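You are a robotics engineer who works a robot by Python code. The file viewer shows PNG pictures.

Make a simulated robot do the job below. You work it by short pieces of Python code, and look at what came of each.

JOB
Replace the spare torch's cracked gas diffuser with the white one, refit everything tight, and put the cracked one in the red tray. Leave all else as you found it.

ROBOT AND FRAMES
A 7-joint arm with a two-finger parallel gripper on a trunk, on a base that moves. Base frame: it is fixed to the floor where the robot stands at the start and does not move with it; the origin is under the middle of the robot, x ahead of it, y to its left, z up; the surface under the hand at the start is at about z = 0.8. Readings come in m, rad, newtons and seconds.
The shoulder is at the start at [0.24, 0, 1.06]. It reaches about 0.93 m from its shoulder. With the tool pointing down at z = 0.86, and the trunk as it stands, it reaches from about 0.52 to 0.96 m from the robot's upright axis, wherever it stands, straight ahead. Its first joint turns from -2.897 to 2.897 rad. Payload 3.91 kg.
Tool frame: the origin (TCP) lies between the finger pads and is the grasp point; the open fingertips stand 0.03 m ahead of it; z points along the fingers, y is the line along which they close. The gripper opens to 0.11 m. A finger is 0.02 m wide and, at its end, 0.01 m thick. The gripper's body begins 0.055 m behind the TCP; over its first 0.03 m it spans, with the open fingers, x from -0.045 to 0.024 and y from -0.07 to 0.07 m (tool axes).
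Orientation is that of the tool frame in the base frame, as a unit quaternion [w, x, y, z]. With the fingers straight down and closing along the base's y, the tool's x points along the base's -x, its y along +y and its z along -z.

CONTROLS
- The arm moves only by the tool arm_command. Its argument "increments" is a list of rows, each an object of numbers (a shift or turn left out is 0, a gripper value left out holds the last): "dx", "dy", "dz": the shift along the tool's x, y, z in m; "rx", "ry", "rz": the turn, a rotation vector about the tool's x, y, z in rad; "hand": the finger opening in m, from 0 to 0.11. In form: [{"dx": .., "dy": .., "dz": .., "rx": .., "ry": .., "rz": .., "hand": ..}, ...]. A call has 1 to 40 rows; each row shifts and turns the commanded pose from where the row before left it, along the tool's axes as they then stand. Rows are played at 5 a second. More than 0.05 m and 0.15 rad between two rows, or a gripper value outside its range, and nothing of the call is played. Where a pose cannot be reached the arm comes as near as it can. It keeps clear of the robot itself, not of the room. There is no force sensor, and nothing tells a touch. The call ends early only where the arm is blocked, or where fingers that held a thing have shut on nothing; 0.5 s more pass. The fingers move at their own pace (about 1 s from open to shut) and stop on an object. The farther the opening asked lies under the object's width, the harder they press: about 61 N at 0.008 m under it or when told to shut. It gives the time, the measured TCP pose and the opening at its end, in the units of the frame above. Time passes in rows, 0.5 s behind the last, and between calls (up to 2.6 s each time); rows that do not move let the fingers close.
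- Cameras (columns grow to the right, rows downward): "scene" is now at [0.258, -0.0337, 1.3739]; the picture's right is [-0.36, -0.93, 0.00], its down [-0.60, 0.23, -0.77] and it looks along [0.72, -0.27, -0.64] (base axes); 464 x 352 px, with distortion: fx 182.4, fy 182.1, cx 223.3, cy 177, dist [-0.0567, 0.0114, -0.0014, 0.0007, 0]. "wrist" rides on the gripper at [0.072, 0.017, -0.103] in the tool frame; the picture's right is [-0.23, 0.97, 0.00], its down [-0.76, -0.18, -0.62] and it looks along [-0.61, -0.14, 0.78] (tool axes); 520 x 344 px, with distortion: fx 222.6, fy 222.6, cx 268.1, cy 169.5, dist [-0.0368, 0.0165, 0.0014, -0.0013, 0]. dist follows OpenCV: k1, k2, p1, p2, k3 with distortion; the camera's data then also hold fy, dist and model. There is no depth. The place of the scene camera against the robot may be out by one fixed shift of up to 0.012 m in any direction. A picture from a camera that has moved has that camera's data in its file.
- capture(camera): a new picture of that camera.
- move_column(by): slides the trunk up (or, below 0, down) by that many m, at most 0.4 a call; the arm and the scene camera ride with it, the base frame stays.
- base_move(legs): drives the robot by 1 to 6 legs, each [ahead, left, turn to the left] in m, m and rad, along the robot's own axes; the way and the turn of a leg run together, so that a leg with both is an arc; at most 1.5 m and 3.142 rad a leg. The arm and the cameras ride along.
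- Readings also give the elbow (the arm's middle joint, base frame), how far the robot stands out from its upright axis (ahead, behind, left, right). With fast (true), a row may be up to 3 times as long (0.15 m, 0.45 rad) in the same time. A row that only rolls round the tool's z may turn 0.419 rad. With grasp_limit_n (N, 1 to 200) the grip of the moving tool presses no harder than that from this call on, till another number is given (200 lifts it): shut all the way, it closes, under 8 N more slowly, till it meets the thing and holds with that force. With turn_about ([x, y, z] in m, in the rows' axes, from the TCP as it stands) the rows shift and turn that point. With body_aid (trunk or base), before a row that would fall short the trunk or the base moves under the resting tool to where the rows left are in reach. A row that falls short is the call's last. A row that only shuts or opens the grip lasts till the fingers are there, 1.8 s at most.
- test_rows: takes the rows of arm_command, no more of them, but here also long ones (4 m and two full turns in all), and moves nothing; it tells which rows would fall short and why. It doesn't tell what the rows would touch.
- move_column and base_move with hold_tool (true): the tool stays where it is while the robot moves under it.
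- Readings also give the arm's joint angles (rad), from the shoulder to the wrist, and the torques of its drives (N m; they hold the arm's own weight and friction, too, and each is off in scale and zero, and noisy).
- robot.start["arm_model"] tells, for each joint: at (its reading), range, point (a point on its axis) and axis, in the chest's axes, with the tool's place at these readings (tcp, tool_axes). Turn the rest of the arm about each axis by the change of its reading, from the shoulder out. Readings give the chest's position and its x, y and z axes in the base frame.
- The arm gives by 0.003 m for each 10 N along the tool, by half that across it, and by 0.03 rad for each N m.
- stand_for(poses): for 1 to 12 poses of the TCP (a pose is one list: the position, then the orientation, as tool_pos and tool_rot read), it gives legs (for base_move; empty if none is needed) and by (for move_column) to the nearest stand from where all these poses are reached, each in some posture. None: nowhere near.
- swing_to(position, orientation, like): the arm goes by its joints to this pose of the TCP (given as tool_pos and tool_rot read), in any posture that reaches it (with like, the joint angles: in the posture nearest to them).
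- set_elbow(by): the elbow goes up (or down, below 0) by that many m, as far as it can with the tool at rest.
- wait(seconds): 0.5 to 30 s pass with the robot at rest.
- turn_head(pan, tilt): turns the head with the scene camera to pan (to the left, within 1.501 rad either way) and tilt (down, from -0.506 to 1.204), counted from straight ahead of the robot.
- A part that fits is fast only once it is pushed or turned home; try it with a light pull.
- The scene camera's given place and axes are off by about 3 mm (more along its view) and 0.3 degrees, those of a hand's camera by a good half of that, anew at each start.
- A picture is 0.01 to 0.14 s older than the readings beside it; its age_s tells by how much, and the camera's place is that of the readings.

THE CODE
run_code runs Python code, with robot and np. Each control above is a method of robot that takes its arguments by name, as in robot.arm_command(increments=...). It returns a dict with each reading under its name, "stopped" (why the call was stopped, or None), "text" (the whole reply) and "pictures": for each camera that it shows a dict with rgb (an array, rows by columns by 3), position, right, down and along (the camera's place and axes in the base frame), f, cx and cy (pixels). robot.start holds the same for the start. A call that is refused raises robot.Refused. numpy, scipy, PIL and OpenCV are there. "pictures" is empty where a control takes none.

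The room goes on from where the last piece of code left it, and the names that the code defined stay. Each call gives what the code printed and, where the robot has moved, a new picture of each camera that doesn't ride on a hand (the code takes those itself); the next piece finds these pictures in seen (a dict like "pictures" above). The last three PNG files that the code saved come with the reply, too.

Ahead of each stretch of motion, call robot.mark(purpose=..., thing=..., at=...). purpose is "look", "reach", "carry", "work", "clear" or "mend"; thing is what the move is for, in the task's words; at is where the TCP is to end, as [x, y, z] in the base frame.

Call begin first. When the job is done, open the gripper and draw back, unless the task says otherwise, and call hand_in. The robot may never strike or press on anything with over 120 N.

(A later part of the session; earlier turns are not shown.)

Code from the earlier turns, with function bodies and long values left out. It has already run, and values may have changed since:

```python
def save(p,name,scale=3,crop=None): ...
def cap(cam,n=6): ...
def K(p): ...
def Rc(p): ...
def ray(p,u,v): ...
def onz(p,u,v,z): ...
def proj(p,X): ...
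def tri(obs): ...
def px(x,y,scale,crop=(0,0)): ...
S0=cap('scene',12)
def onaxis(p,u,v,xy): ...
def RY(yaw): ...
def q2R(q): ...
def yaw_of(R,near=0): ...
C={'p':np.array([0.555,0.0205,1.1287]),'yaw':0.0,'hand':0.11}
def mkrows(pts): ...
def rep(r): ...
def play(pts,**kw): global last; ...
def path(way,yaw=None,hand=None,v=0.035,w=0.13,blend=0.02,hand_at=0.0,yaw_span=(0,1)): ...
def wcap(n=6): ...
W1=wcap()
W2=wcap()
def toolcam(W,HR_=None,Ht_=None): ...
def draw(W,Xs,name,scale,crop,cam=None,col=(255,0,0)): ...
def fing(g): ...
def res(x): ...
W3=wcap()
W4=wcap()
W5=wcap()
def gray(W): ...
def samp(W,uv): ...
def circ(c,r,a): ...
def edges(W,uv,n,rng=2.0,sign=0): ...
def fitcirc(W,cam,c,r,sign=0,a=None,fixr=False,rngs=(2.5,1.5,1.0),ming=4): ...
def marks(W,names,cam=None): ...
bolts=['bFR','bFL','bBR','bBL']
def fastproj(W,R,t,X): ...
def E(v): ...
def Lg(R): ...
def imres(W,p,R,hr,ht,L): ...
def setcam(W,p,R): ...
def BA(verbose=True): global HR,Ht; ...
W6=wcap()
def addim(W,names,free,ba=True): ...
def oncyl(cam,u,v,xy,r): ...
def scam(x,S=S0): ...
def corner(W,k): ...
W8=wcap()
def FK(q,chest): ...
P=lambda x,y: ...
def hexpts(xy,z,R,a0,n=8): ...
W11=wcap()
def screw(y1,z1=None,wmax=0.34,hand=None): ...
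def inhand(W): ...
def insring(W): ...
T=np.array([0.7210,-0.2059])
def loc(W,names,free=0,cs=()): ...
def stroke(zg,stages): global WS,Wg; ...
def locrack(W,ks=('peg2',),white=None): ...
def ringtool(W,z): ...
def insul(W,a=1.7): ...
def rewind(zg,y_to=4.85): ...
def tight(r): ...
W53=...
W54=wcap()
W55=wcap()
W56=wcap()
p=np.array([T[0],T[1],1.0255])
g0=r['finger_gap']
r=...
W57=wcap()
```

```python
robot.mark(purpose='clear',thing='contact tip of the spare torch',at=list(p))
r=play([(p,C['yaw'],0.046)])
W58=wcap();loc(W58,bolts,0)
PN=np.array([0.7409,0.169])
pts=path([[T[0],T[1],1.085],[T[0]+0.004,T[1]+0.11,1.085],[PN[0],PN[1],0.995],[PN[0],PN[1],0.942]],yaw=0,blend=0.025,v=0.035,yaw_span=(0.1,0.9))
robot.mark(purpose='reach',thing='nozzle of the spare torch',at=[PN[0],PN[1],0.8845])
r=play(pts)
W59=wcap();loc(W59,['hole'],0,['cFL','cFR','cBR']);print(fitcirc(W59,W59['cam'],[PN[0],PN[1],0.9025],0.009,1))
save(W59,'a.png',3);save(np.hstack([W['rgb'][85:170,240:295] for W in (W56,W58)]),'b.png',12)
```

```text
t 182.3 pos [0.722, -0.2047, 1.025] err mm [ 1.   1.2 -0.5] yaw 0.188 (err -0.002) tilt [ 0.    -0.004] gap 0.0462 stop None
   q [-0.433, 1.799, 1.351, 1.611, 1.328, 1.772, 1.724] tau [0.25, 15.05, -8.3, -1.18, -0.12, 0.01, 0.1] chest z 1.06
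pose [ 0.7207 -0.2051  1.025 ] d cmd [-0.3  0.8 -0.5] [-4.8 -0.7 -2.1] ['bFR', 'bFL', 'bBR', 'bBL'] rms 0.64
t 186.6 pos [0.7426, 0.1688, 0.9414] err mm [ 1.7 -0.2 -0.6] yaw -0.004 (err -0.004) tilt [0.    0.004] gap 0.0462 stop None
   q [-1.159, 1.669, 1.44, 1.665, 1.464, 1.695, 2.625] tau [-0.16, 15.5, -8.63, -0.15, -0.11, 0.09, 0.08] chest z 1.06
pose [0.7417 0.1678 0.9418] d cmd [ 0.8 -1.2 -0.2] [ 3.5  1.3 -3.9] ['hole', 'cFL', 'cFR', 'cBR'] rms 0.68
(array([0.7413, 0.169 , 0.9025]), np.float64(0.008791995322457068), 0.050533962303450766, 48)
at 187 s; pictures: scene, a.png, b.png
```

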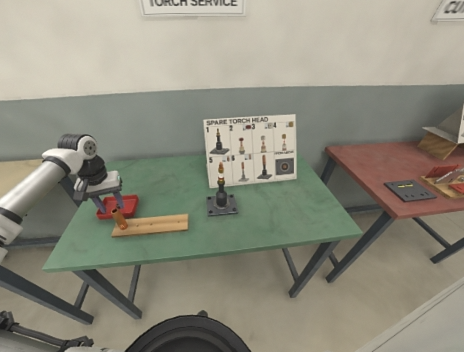

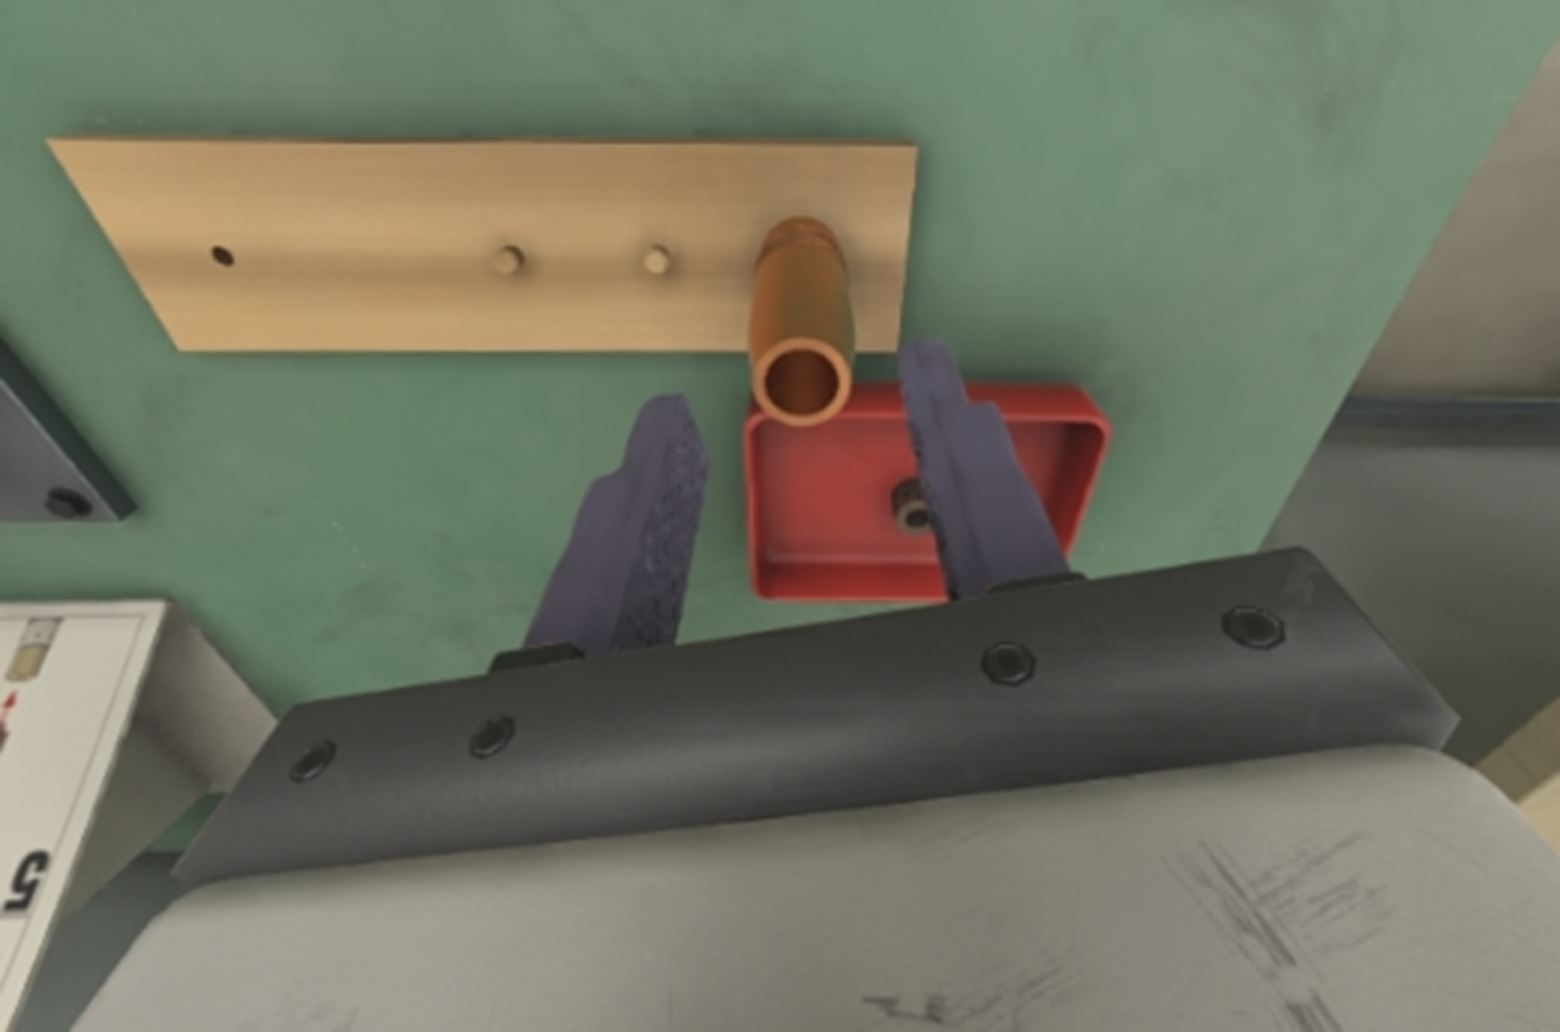

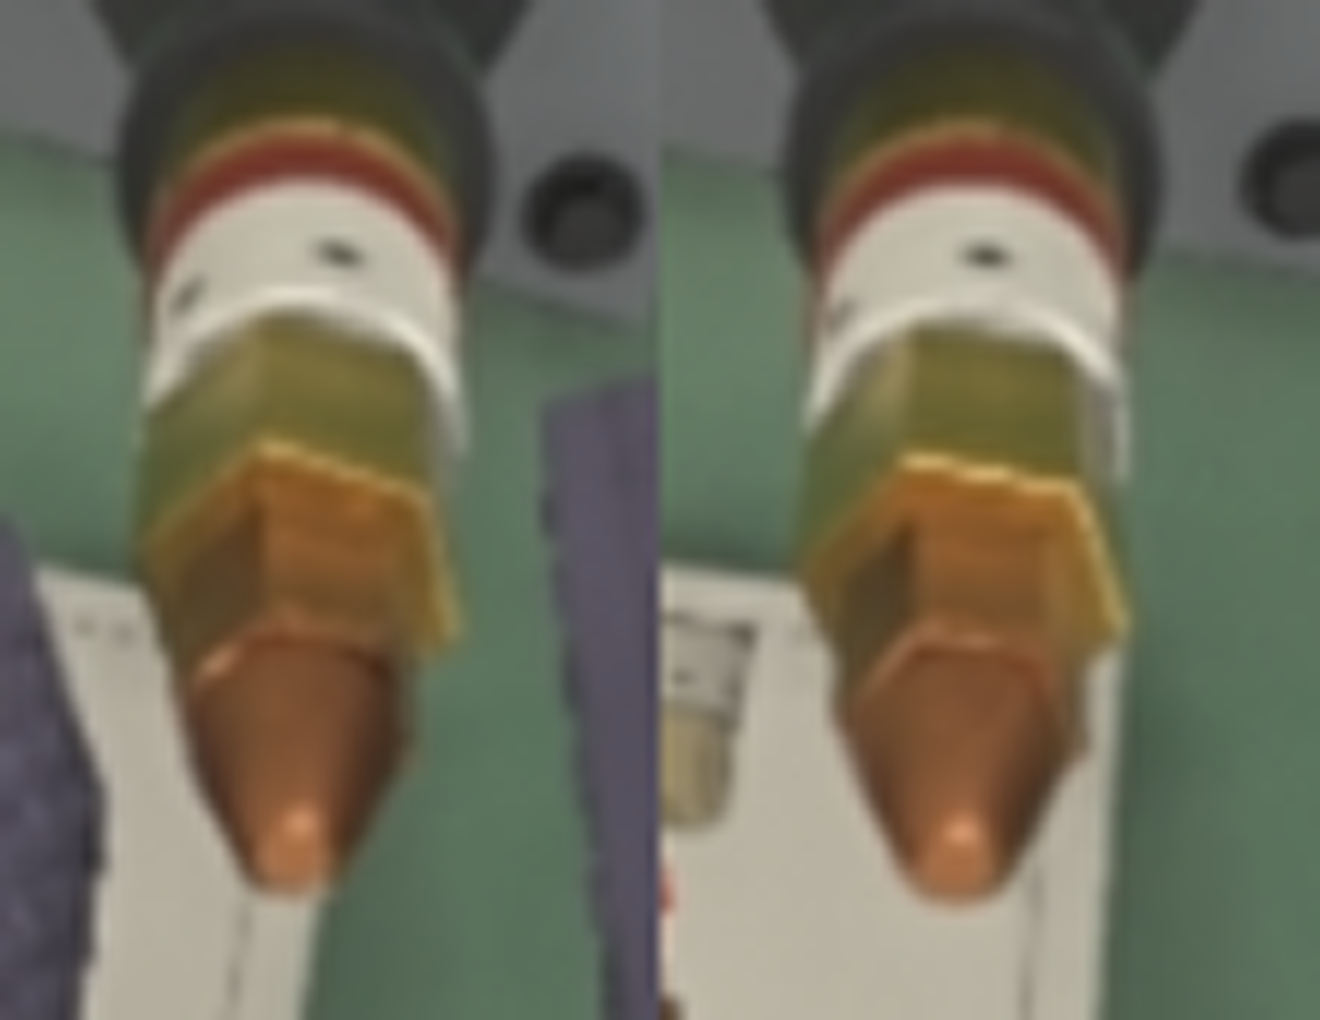

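```python
r=play(path([[PN[0],PN[1],0.8845]],v=0.016))
W60=wcap();d=loc(W60,['hole'],0,['cFL','cBR']);f=fitcirc(W60,toolcam(W60),[0,0,-0.018],0.009,1);print(f)
if np.abs(f[0][:2]).max()<0.0015:
    r=play([(C['p'],0,0.0)],grasp_limit_n=55)
    W61=wcap();loc(W61,['hole'],0,['cFL','cBR'])
    for W in (W3,W8,W61): print(fitcirc(W,toolcam(W),[0,0,-0.018],0.009,1))
    save(np.hstack([W['rgb'][80:205,230:305] for W in (W8,W61)]),'b.png',9)
```

```text
t 188.0 pos [0.7424, 0.1697, 0.8857] err mm [1.5 0.7 1.2] yaw -0.004 (err -0.004) tilt [0.    0.002] gap 0.0462 stop None
   q [-1.168, 1.599, 1.52, 1.688, 1.539, 1.621, 2.623] tau [-0.54, 15.3, -8.75, 0.82, -0.04, 0.0, -0.01] chest z 1.06
pose [0.7421 0.1693 0.8853] d cmd [1.2 0.3 0.8] [ 2.3  1.6 -4.4] ['hole', 'cFL', 'cBR'] rms 0.41
(array([ 0.0015,  0.0001, -0.018 ]), np.float64(0.008731849448243309), 0.04756976657520374, 48)
at 188 s; pictures: scene
```

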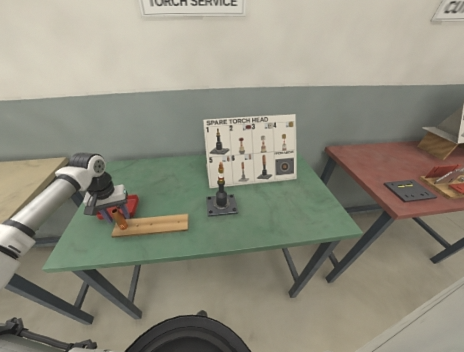

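```python
q=np.array([PN[0]-0.0004,PN[1],0.8843])
r=play([(q,0,None),(q,0,0.0)],grasp_limit_n=55)
W61=wcap();loc(W61,['hole'],0,['cFL','cBR'])
for W in (W3,W8,W61): print(fitcirc(W,toolcam(W),[0,0,-0.018],0.009,1))
save(np.hstack([W['rgb'][80:205,230:305] for W in (W8,W61)]),'b.png',9)
```

```text
t 189.0 pos [0.7412, 0.1694, 0.8859] err mm [0.7 0.4 1.6] yaw -0.004 (err -0.004) tilt [0.002 0.002] gap 0.0276 stop None
   q [-1.171, 1.599, 1.52, 1.691, 1.541, 1.62, 2.623] tau [-0.95, 14.65, -7.72, 0.46, -0.01, 0.25, 0.04] chest z 1.0601
pose [0.7413 0.1692 0.8857] d cmd [0.8 0.2 1.4] [ 3.  -0.4 -4.1] ['hole', 'cFL', 'cBR'] rms 0.85
(array([-0.0001, -0.0001, -0.018 ]), np.float64(0.008787906893566058), 0.05466080208506518, 48)
(array([-0.0001,  0.    , -0.018 ]), np.float64(0.008803815640836855), 0.04302493297076565, 48)
(array([ 0.0008,  0.0004, -0.018 ]), np.float64(0.008710420775280633), 0.050924874162366116, 48)
at 189 s; pictures: scene, b.png
```

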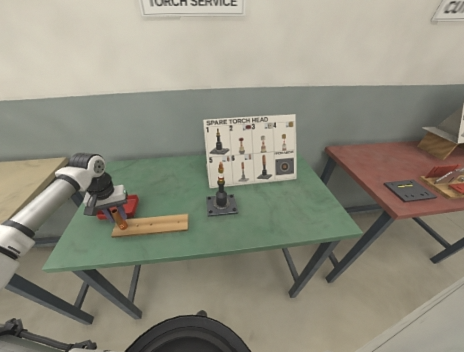

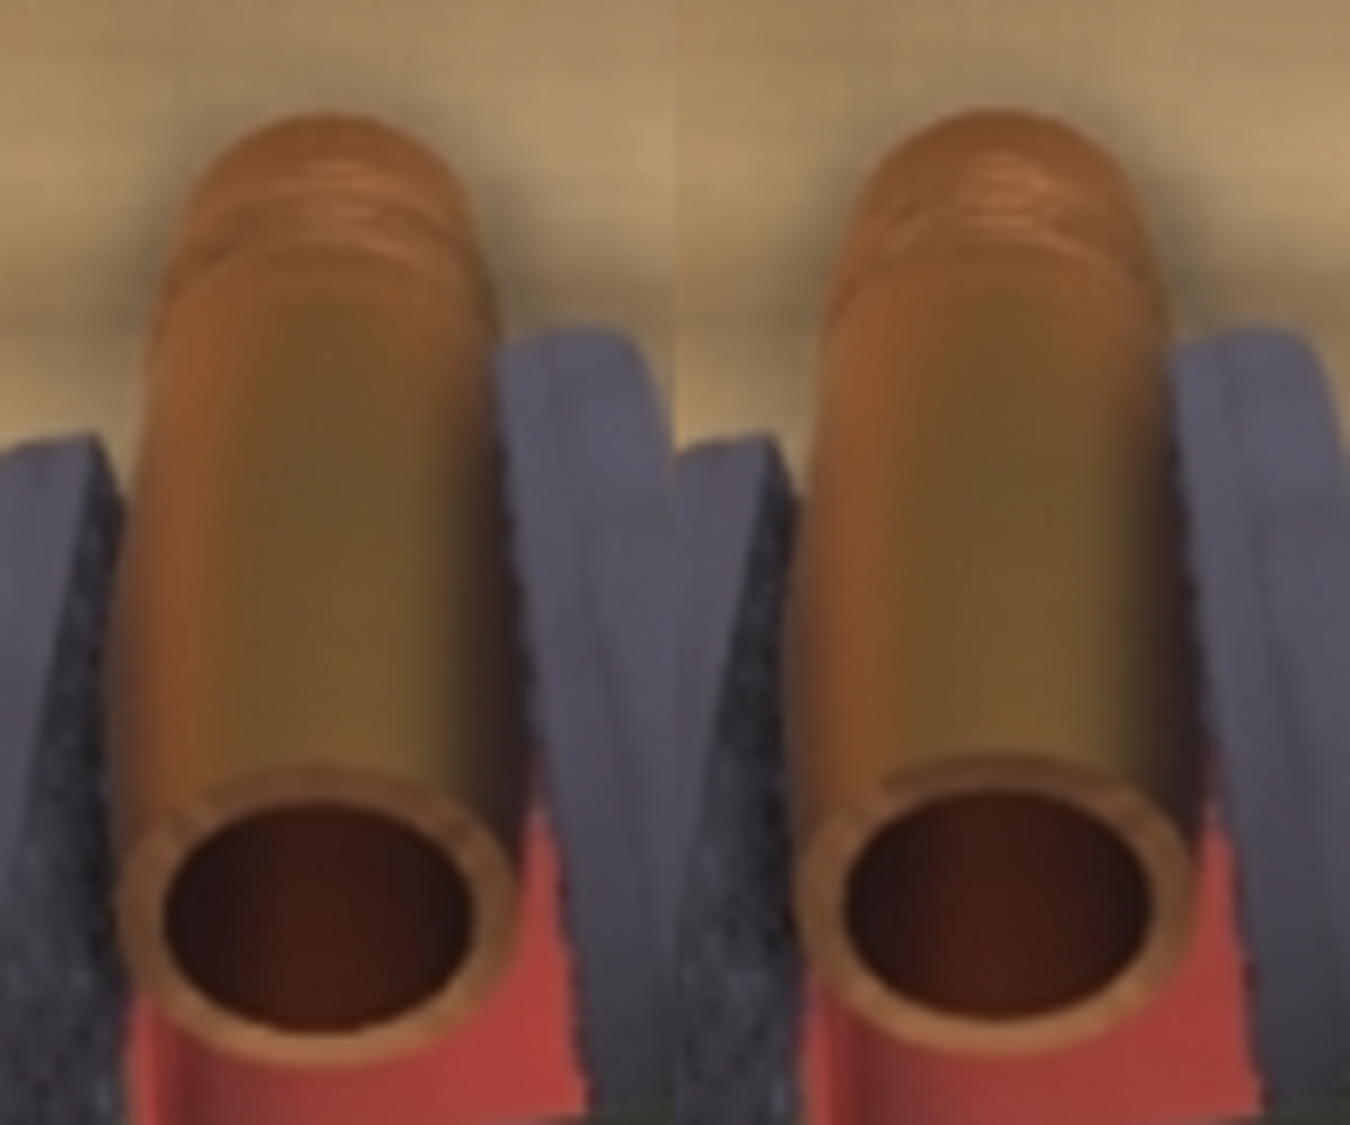

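```python
nb=np.array([0.0001,0,0.0737]);G=np.array([0.7210,-0.2059])
robot.mark(purpose='carry',thing='nozzle of the spare torch',at=[G[0],G[1],1.0075])
pts=path([[PN[0],PN[1],0.96],[G[0]+0.004,G[1]+0.10,1.138],[G[0],G[1],1.138],[G[0],G[1],1.104]],yaw=1.5,blend=0.025,v=0.03,yaw_span=(0.08,0.9))
pts+=[([G[0],G[1],z],1.5,None) for z in (1.099,1.093,1.086,1.079,1.074,1.072)]
r=play(pts)
W62=wcap();loc(W62,bolts,0);print('bottom',W62['P']+W62['R']@nb,fitcirc(W62,toolcam(W62),[0,0,-0.018],0.009,1))
save(W62,'b.png',7,(205,20,330,205))
```

```text
t 195.4 pos [0.7225, -0.2048, 1.0727] err mm [1.5 1.1 0.7] yaw 1.493 (err -0.007) tilt [-0.004  0.002] gap 0.0275 stop None
   q [-0.438, 1.988, 1.424, 1.536, 1.152, 1.721, 0.485] tau [-0.31, 15.15, -8.69, -2.36, -0.09, -0.03, 0.07] chest z 1.0596
pose [ 0.721  -0.2055  1.0724] d cmd [0.  0.4 0.4] [ 0.7  2.1 -6.9] ['bFR', 'bFL', 'bBR', 'bBL'] rms 0.63
bottom [ 0.7209 -0.2056  0.9987] (array([ 0.0008,  0.0004, -0.018 ]), np.float64(0.008649349351118775), 0.047635984457040974, 48)
at 195 s; pictures: scene, b.png
```

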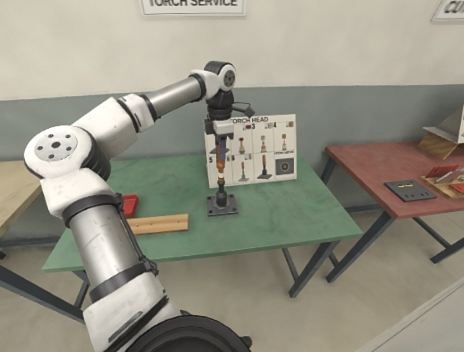

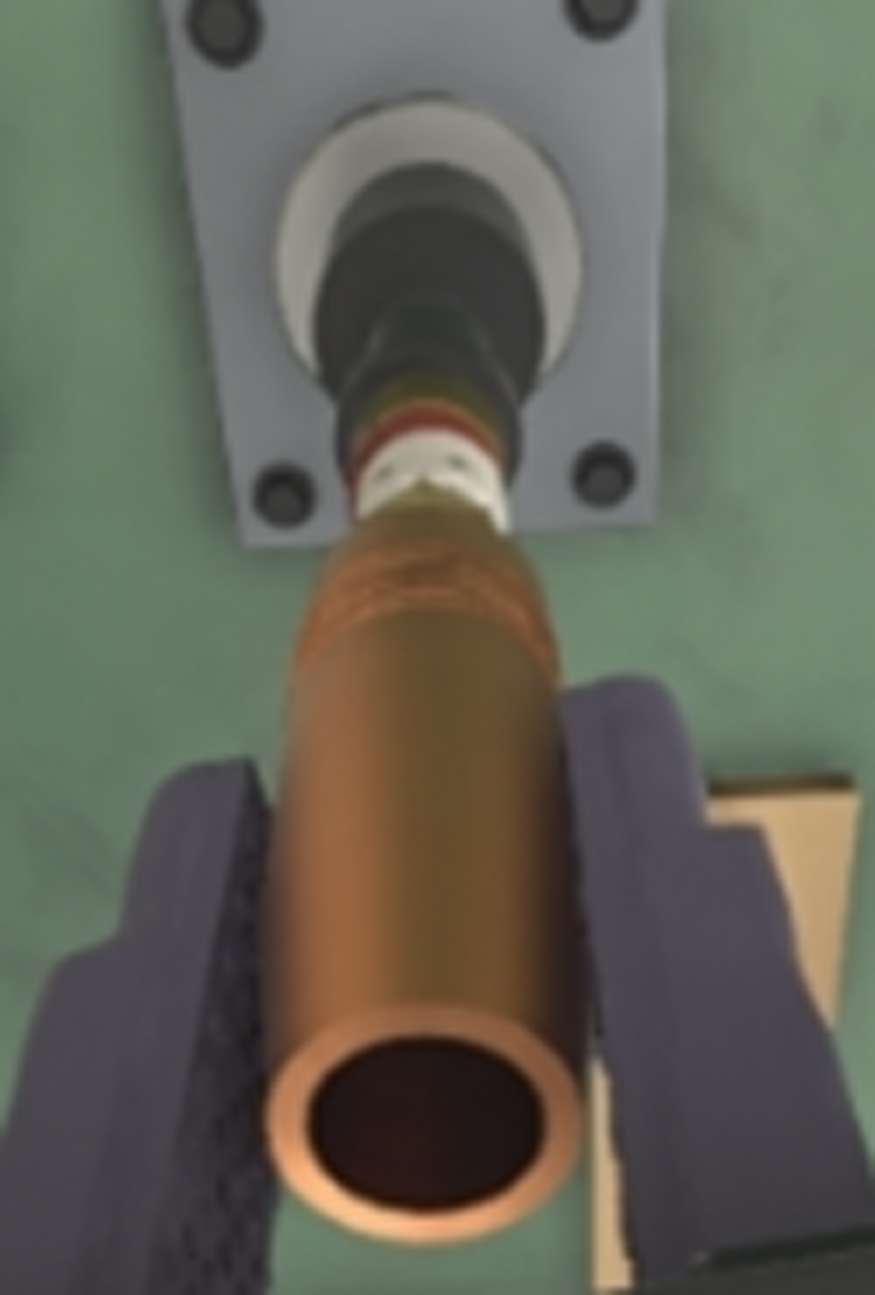

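```python
for z in (1.046,1.028,1.019):
    r=play(path([[G[0],G[1],z]],v=0.007))
    W63=wcap();d=loc(W63,bolts,0);print('bottom',W63['P']+W63['R']@nb)
    if d[2]>0.0018 or r['joint torques'][2]>-7: break
save(np.hstack([W['rgb'][60:205,230:305] for W in (W6,W63)]),'b.png',8)
```

```text
t 196.9 pos [0.7208, -0.2051, 1.0445] err mm [-0.2  0.8 -1.5] yaw 1.496 (err -0.004) tilt [-0.003  0.   ] gap 0.0275 stop None
   q [-0.445, 1.955, 1.452, 1.578, 1.182, 1.681, 0.468] tau [0.62, 15.13, -8.85, -2.58, -0.1, 0.0, 0.09] chest z 1.0596
pose [ 0.7206 -0.206   1.0457] d cmd [-0.4 -0.1 -0.3] [ 0.2  0.9 -6. ] ['bFR', 'bFL', 'bBR', 'bBL'] rms 0.69
bottom [ 0.7205 -0.2061  0.972 ]
t 197.9 pos [0.7226, -0.2054, 1.0273] err mm [ 1.6  0.5 -0.7] yaw 1.494 (err -0.006) tilt [-0.004  0.002] gap 0.0275 stop None
   q [-0.449, 1.934, 1.471, 1.6, 1.201, 1.656, 0.463] tau [-0.19, 15.41, -9.17, -2.26, -0.04, -0.02, 0.06] chest z 1.0595
pose [ 0.7219 -0.2058  1.0282] d cmd [0.9 0.1 0.2] [ 2.4  3.6 -5.3] ['bFR', 'bFL', 'bBR', 'bBL'] rms 0.54
bottom [ 0.7216 -0.2058  0.9545]
t 198.6 pos [0.7205, -0.2052, 1.0192] err mm [-0.5  0.7  0.2] yaw 1.494 (err -0.006) tilt [-0.006  0.   ] gap 0.0275 stop None
   q [-0.45, 1.922, 1.48, 1.611, 1.21, 1.644, 0.459] tau [-0.98, 15.0, -8.28, -2.7, 0.31, 0.04, 0.0] chest z 1.0596
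pose [ 0.721  -0.2061  1.0196] d cmd [ 0.  -0.2  0.6] [-0.7  5.2 -6.5] ['bFR', 'bFL', 'bBR', 'bBL'] rms 0.43
bottom [ 0.7206 -0.2063  0.9459]
at 199 s; pictures: scene, b.png
```

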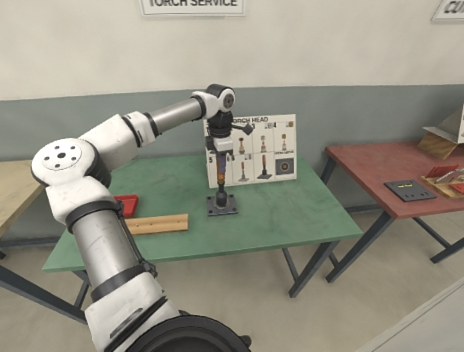

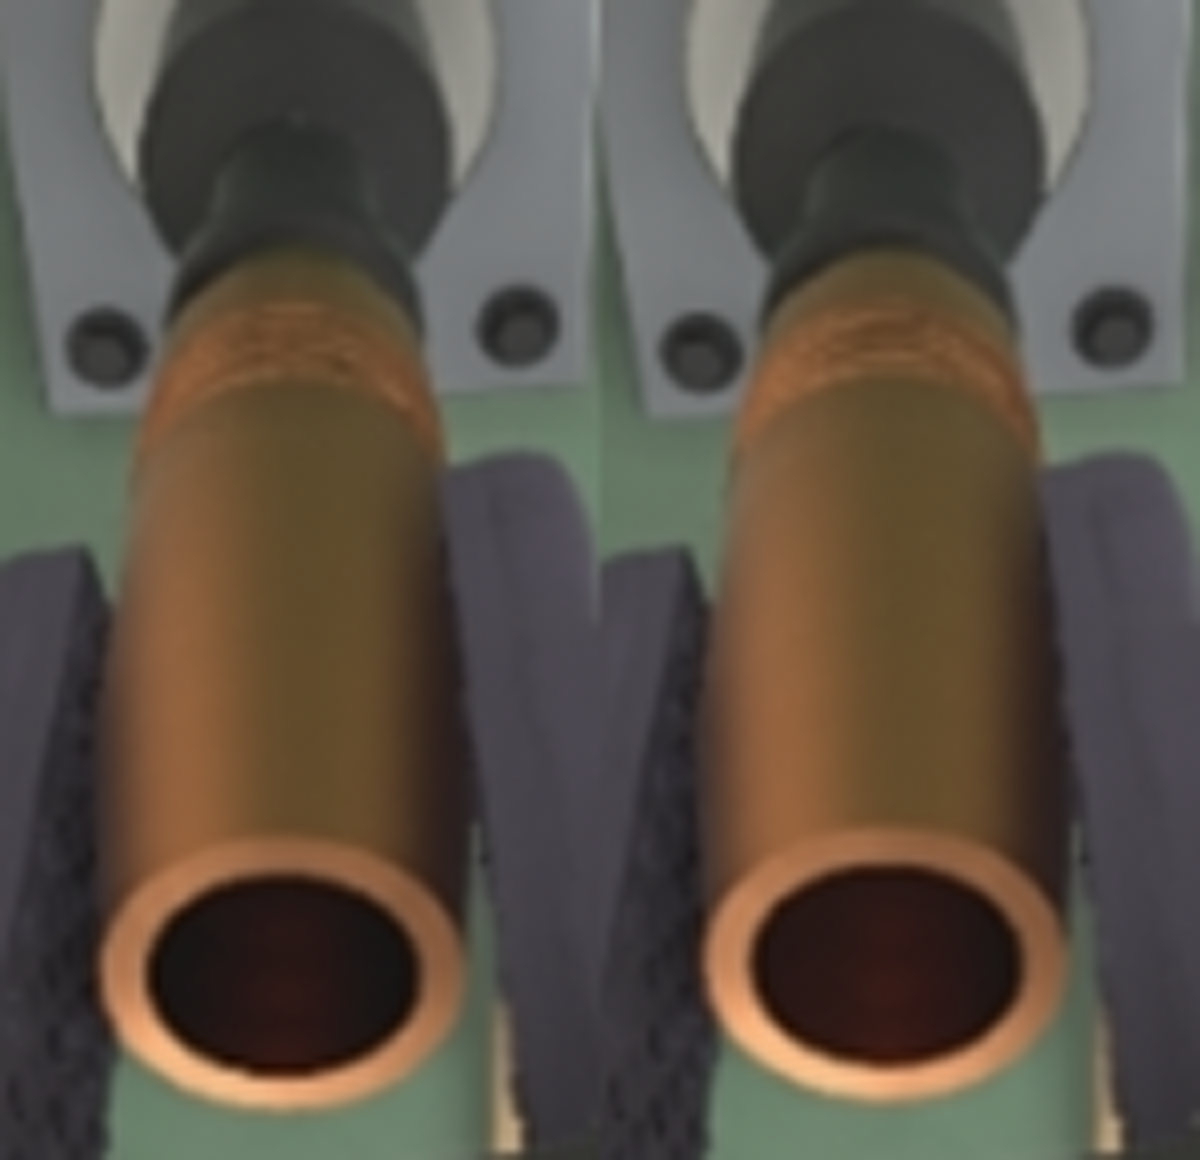

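```python
robot.mark(purpose='work',thing='nozzle of the spare torch',at=[G[0],G[1],1.0075])
ys=[1.44,1.32,1.18,1.04,0.90,0.76,0.62,0.48,0.36,0.28];zs=[1.0178,1.0152,1.0122,1.0095,1.007,1.005,1.0035,1.0025,1.002,1.002]
r=play([([G[0],G[1],z],y,None) for y,z in zip(ys,zs)])
W64=wcap();d=loc(W64,bolts,0);print('bottom',W64['P']+W64['R']@nb,fitcirc(W64,toolcam(W64),[0,0,-0.018],0.009,1))
save(np.hstack([W['rgb'][60:205,230:305] for W in (W3,W64)]),'b.png',8)
```

```text
t 201.0 pos [0.7209, -0.2048, 1.0073] err mm [-0.1  1.1  5.3] yaw 0.281 (err 0.001) tilt [ 0.003 -0.004] gap 0.0275 stop None
   q [-0.445, 1.81, 1.405, 1.632, 1.318, 1.714, 1.634] tau [-1.57, 12.32, -5.39, -0.33, 0.21, 0.38, 0.28] chest z 1.0597
pose [ 0.7206 -0.2054  1.007 ] d cmd [-0.4  0.5  5. ] [-4.7 -0.4  0.6] ['bFR', 'bFL', 'bBR', 'bBL'] rms 0.57
bottom [ 0.7205 -0.2057  0.9333] (array([ 0.0007,  0.0003, -0.018 ]), np.float64(0.008705134979431081), 0.040169128868214526, 48)
at 201 s; pictures: scene, b.png
```

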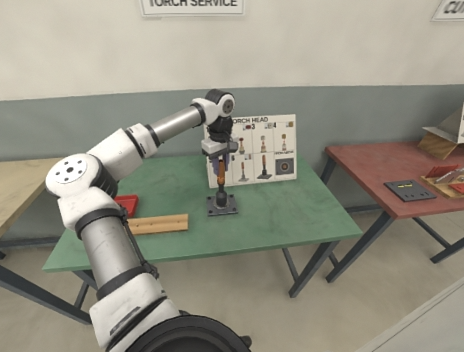

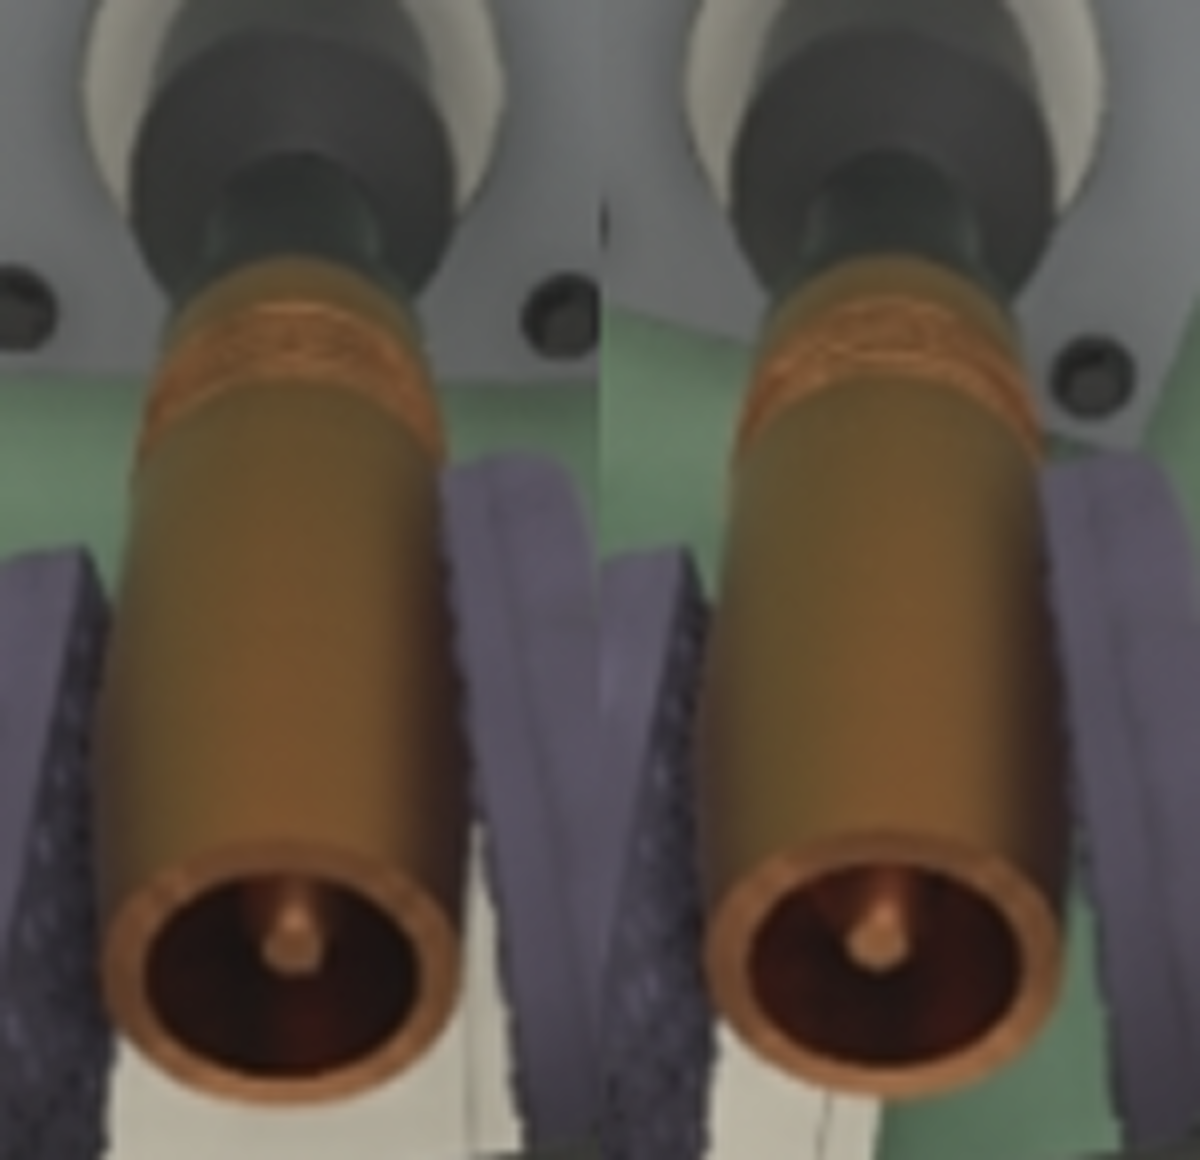

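```python
r=play([([G[0],G[1],z],y,None) for y,z in [(0.2,1.0005),(0.1,0.9992),(0.03,0.9985)]])
W65=wcap();d=loc(W65,bolts,0);print('bottom',W65['P']+W65['R']@nb,fitcirc(W65,toolcam(W65),[0,0,-0.018],0.009,1))
robot.mark(purpose='work',thing='nozzle of the spare torch',at=[G[0],G[1],1.011])
r=play([([G[0],G[1],z],0.035,None) for z in (1.002,1.006,1.009,1.011)])
W66=wcap();d=loc(W66,bolts,0);print('bottom',W66['P']+W66['R']@nb,fitcirc(W66,toolcam(W66),[0,0,-0.018],0.009,1))
save(np.hstack([W['rgb'][155:205,238:295] for W in (W3,W65,W66)]),'b.png',10)
```

```text
t 201.9 pos [0.7209, -0.2052, 1.0072] err mm [-0.1  0.7  8.7] yaw 0.032 (err 0.002) tilt [0.002 0.002] gap 0.0275 stop None
   q [-0.438, 1.794, 1.393, 1.628, 1.335, 1.731, 1.88] tau [-0.46, 10.3, -2.74, -0.39, 0.51, 0.03, 0.27] chest z 1.0601
pose [ 0.7205 -0.2058  1.0069] d cmd [-0.5  0.1  8.4] [ 0.3 -1.3  3.4] ['bFR', 'bFL', 'bBR', 'bBL'] rms 0.56
bottom [ 0.7205 -0.2058  0.9332] (array([ 0.0007,  0.0003, -0.018 ]), np.float64(0.00869893348931469), 0.046101467047776096, 48)
t 202.8 pos [0.7214, -0.2052, 1.0073] err mm [ 0.4  0.7 -3.7] yaw 0.030 (err -0.005) tilt [-0.006  0.002] gap 0.0275 stop None
   q [-0.436, 1.796, 1.391, 1.627, 1.328, 1.737, 1.885] tau [-2.11, 17.54, -11.01, -2.96, 0.68, 0.06, 0.17] chest z 1.0588
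pose [ 0.721  -0.2057  1.0073] d cmd [-0.   0.2 -3.7] [ 0.7  4.8 -6.9] ['bFR', 'bFL', 'bBR', 'bBL'] rms 0.61
bottom [ 0.7205 -0.2056  0.9336] (array([ 0.0007,  0.0003, -0.018 ]), np.float64(0.008697230408492622), 0.04209911356102437, 48)
at 203 s; pictures: scene, b.png
```

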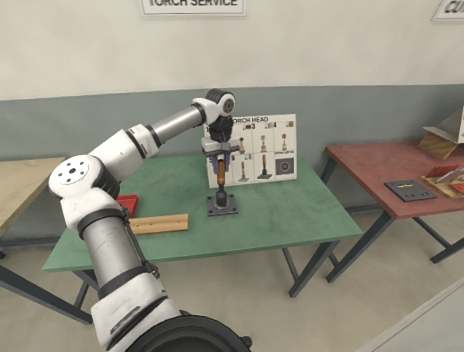

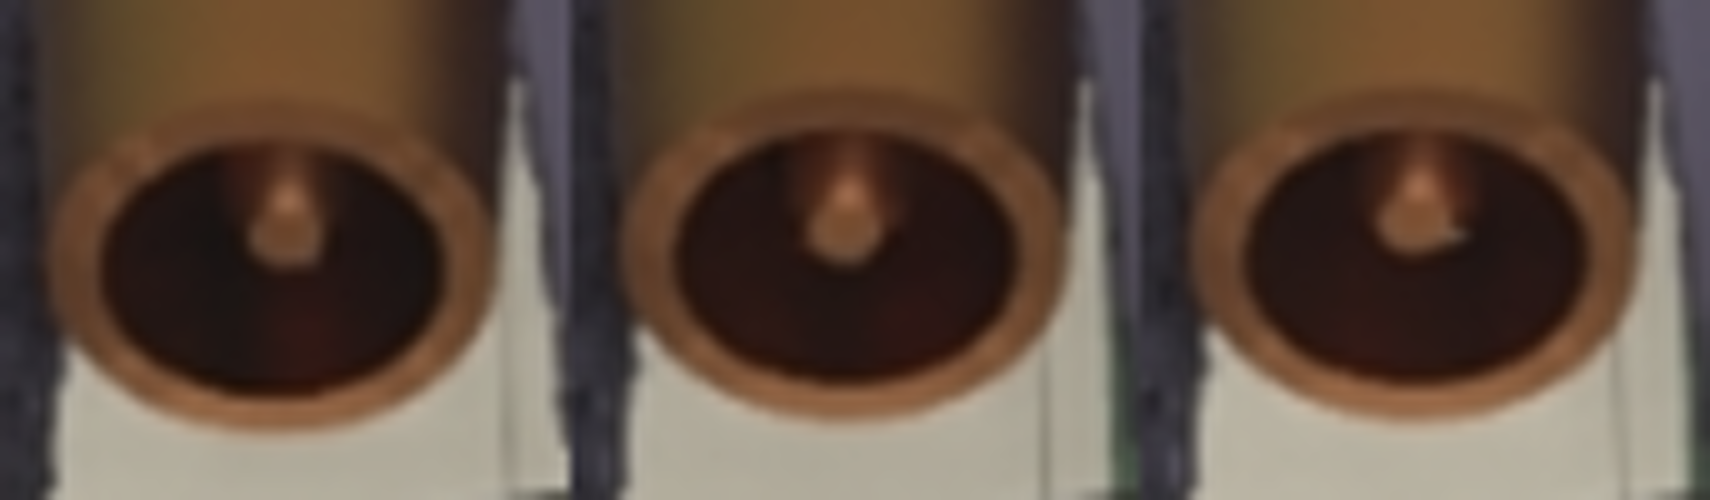

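```python
robot.mark(purpose='clear',thing='nozzle of the spare torch',at=[G[0],G[1],1.0065])
r=play([([G[0],G[1],1.0065],0.035,None),([G[0],G[1],1.0065],0.035,None),([G[0],G[1],1.0065],0.035,0.06)])
W67=wcap(10);loc(W67,bolts,0)
for W in (W2,W67):
    f=fitcirc(W,W['cam'],[T[0],T[1],1.0245],0.009,1);az=W['C']['yaw']-0.246
    g=fitcirc(W,W['cam'],[T[0],T[1],1.0216],0.0021,-1,a=np.linspace(az-1.5,az+1.5,24),fixr=True)
    print(f,g,'tip-rim mm',((g[0]-f[0])*1e3).round(2))
save(np.hstack([W['rgb'][60:205,230:305] for W in (W2,W67)]),'b.png',8)
```

```text
t 204.1 pos [0.723, -0.2035, 1.0069] err mm [2.  2.4 0.4] yaw 0.034 (err -0.001) tilt [-0.006 -0.002] gap 0.0596 stop None
   q [-0.438, 1.794, 1.393, 1.625, 1.332, 1.733, 1.881] tau [-0.13, 15.85, -8.63, -0.63, -0.11, 0.03, 0.0] chest z 1.0592
pose [ 0.7224 -0.2049  1.0062] d cmd [ 1.4  1.  -0.3] [-1.6  4.5 -0.1] ['bFR', 'bFL', 'bBR', 'bBL'] rms 0.59
(array([ 0.7205, -0.2057,  1.0245]), np.float64(0.008822592382020536), 0.06147663884776999, 48) (array([ 0.7204, -0.2057,  1.0216]), 0.0021, 0.12686744139802222, 24) tip-rim mm [-0.05  0.05 -2.9 ]
(array([ 0.7211, -0.2053,  1.0245]), np.float64(0.008763328733904424), 0.08518177657720417, 48) (array([ 0.7204, -0.2056,  1.0216]), 0.0021, 0.09541137285603458, 24) tip-rim mm [-0.74 -0.29 -2.9 ]
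at 204 s; pictures: scene, b.png
```

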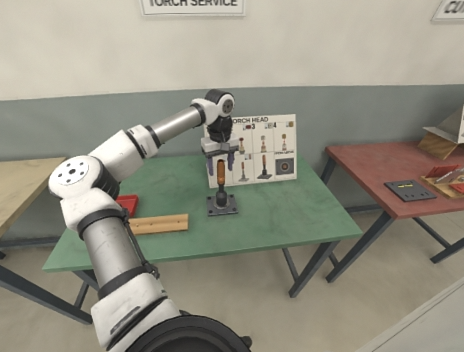

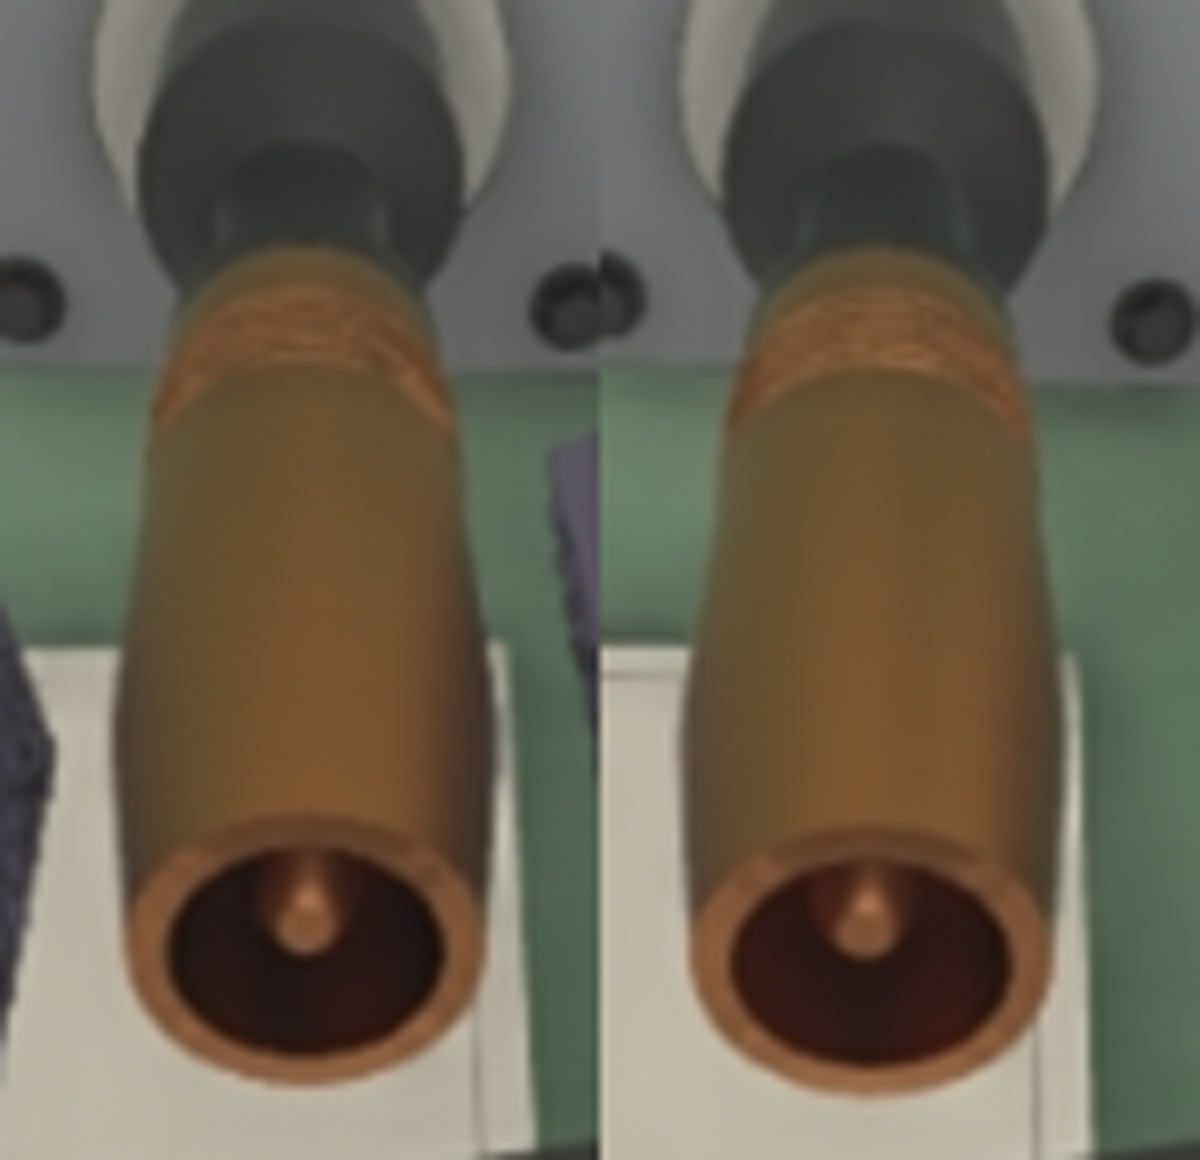

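```python
for n,W in (('W1',W1),('W2',W2),('W3',W3),('W4',W4),('W5',W5),('W64',W64),('W65',W65),('W66',W66),('W67',W67)):
    az=W['C']['yaw']-0.246;u=np.array([np.cos(az),np.sin(az),0])
    f=fitcirc(W,W['cam'],[T[0],T[1],1.0245],0.009,1)
    g=fitcirc(W,W['cam'],[T[0],T[1],1.0216],0.0021,-1,a=np.linspace(az-1.5,az+1.5,24),fixr=True)
    b=fitcirc(W,W['cam'],[T[0],T[1],0.9335],0.0142,-1,a=np.linspace(az+np.pi-1.1,az+np.pi+1.1,60),fixr=True)
    s=fitcirc(W,W['cam'],[T[0],T[1],0.815],0.0225,1,a=np.linspace(az+np.pi-1.1,az+np.pi+1.1,60),fixr=True,rngs=(3,2,1.5,1))
    T3=np.r_[T,0]
    print(n,'rim %.2f tip %.2f bottom %.2f base %.2f'%tuple(((x[0]-T3)@u)*1e3 for x in (f,g,b,s)),'rimr %.3f'%(f[1]*1e3),b[2:],s[2:])
```

```text
W1 rim -0.24 tip -0.36 bottom -0.57 base 2.36 rimr 8.693 (0.3945817245636687, 57) (0.10212855627604323, 60)
W2 rim -0.57 tip -0.63 bottom -0.34 base 2.26 rimr 8.823 (0.09442794421888413, 52) (0.09274993004153613, 60)
W3 rim -0.00 tip -0.30 bottom -0.36 base 2.23 rimr 8.788 (0.13345508551551333, 51) (0.10466831691699555, 60)
W4 rim 0.15 tip -0.65 bottom -0.44 base 2.16 rimr 8.761 (0.15317814479974584, 52) (0.10746842749760056, 60)
W5 rim 1.95 tip -0.10 bottom 0.80 base 2.37 rimr 9.050 (0.13270098177716308, 54) (0.0824940582364572, 60)
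W64 rim -0.75 tip -0.67 bottom -0.45 base 2.24 rimr 8.757 (0.13311051746188765, 52) (0.11350059292366303, 60)
W65 rim -0.97 tip -0.76 bottom -0.51 base 2.23 rimr 8.739 (0.11928512261133684, 51) (0.09396575560700914, 60)
W66 rim -0.07 tip -0.45 bottom -0.39 base 2.19 rimr 8.753 (0.13098442806649432, 51) (0.11521588304344514, 60)
W67 rim 0.00 tip -0.66 bottom -0.33 base 2.20 rimr 8.763 (0.0942040466348352, 51) (0.1015675005660231, 60)
at 204 s; pictures: none, as the robot has not moved
```

```python
robot.mark(purpose='clear',thing='spare torch',at=[0.66,-0.13,1.13])
r=play(path([[G[0],G[1],1.11],[0.66,-0.13,1.13]],blend=0.03,v=0.028))
W68=wcap();save(W68,'b.png',3)
S9=cap('scene',8);save(np.vstack([S['rgb'][105:250,80:310] for S in (S0,S9)]),'a.png',5)
```

```text
t 206.5 pos [0.6599, -0.1283, 1.1298] err mm [-0.1  1.7 -0.2] yaw 0.036 (err 0.001) tilt [ 0.    -0.002] gap 0.0596 stop None
   q [-0.658, 1.927, 1.129, 1.74, 1.119, 1.913, 1.864] tau [0.12, 12.66, -7.4, -2.49, -0.2, 0.11, 0.07] chest z 1.0592
at 207 s; pictures: scene, b.png, a.png
```

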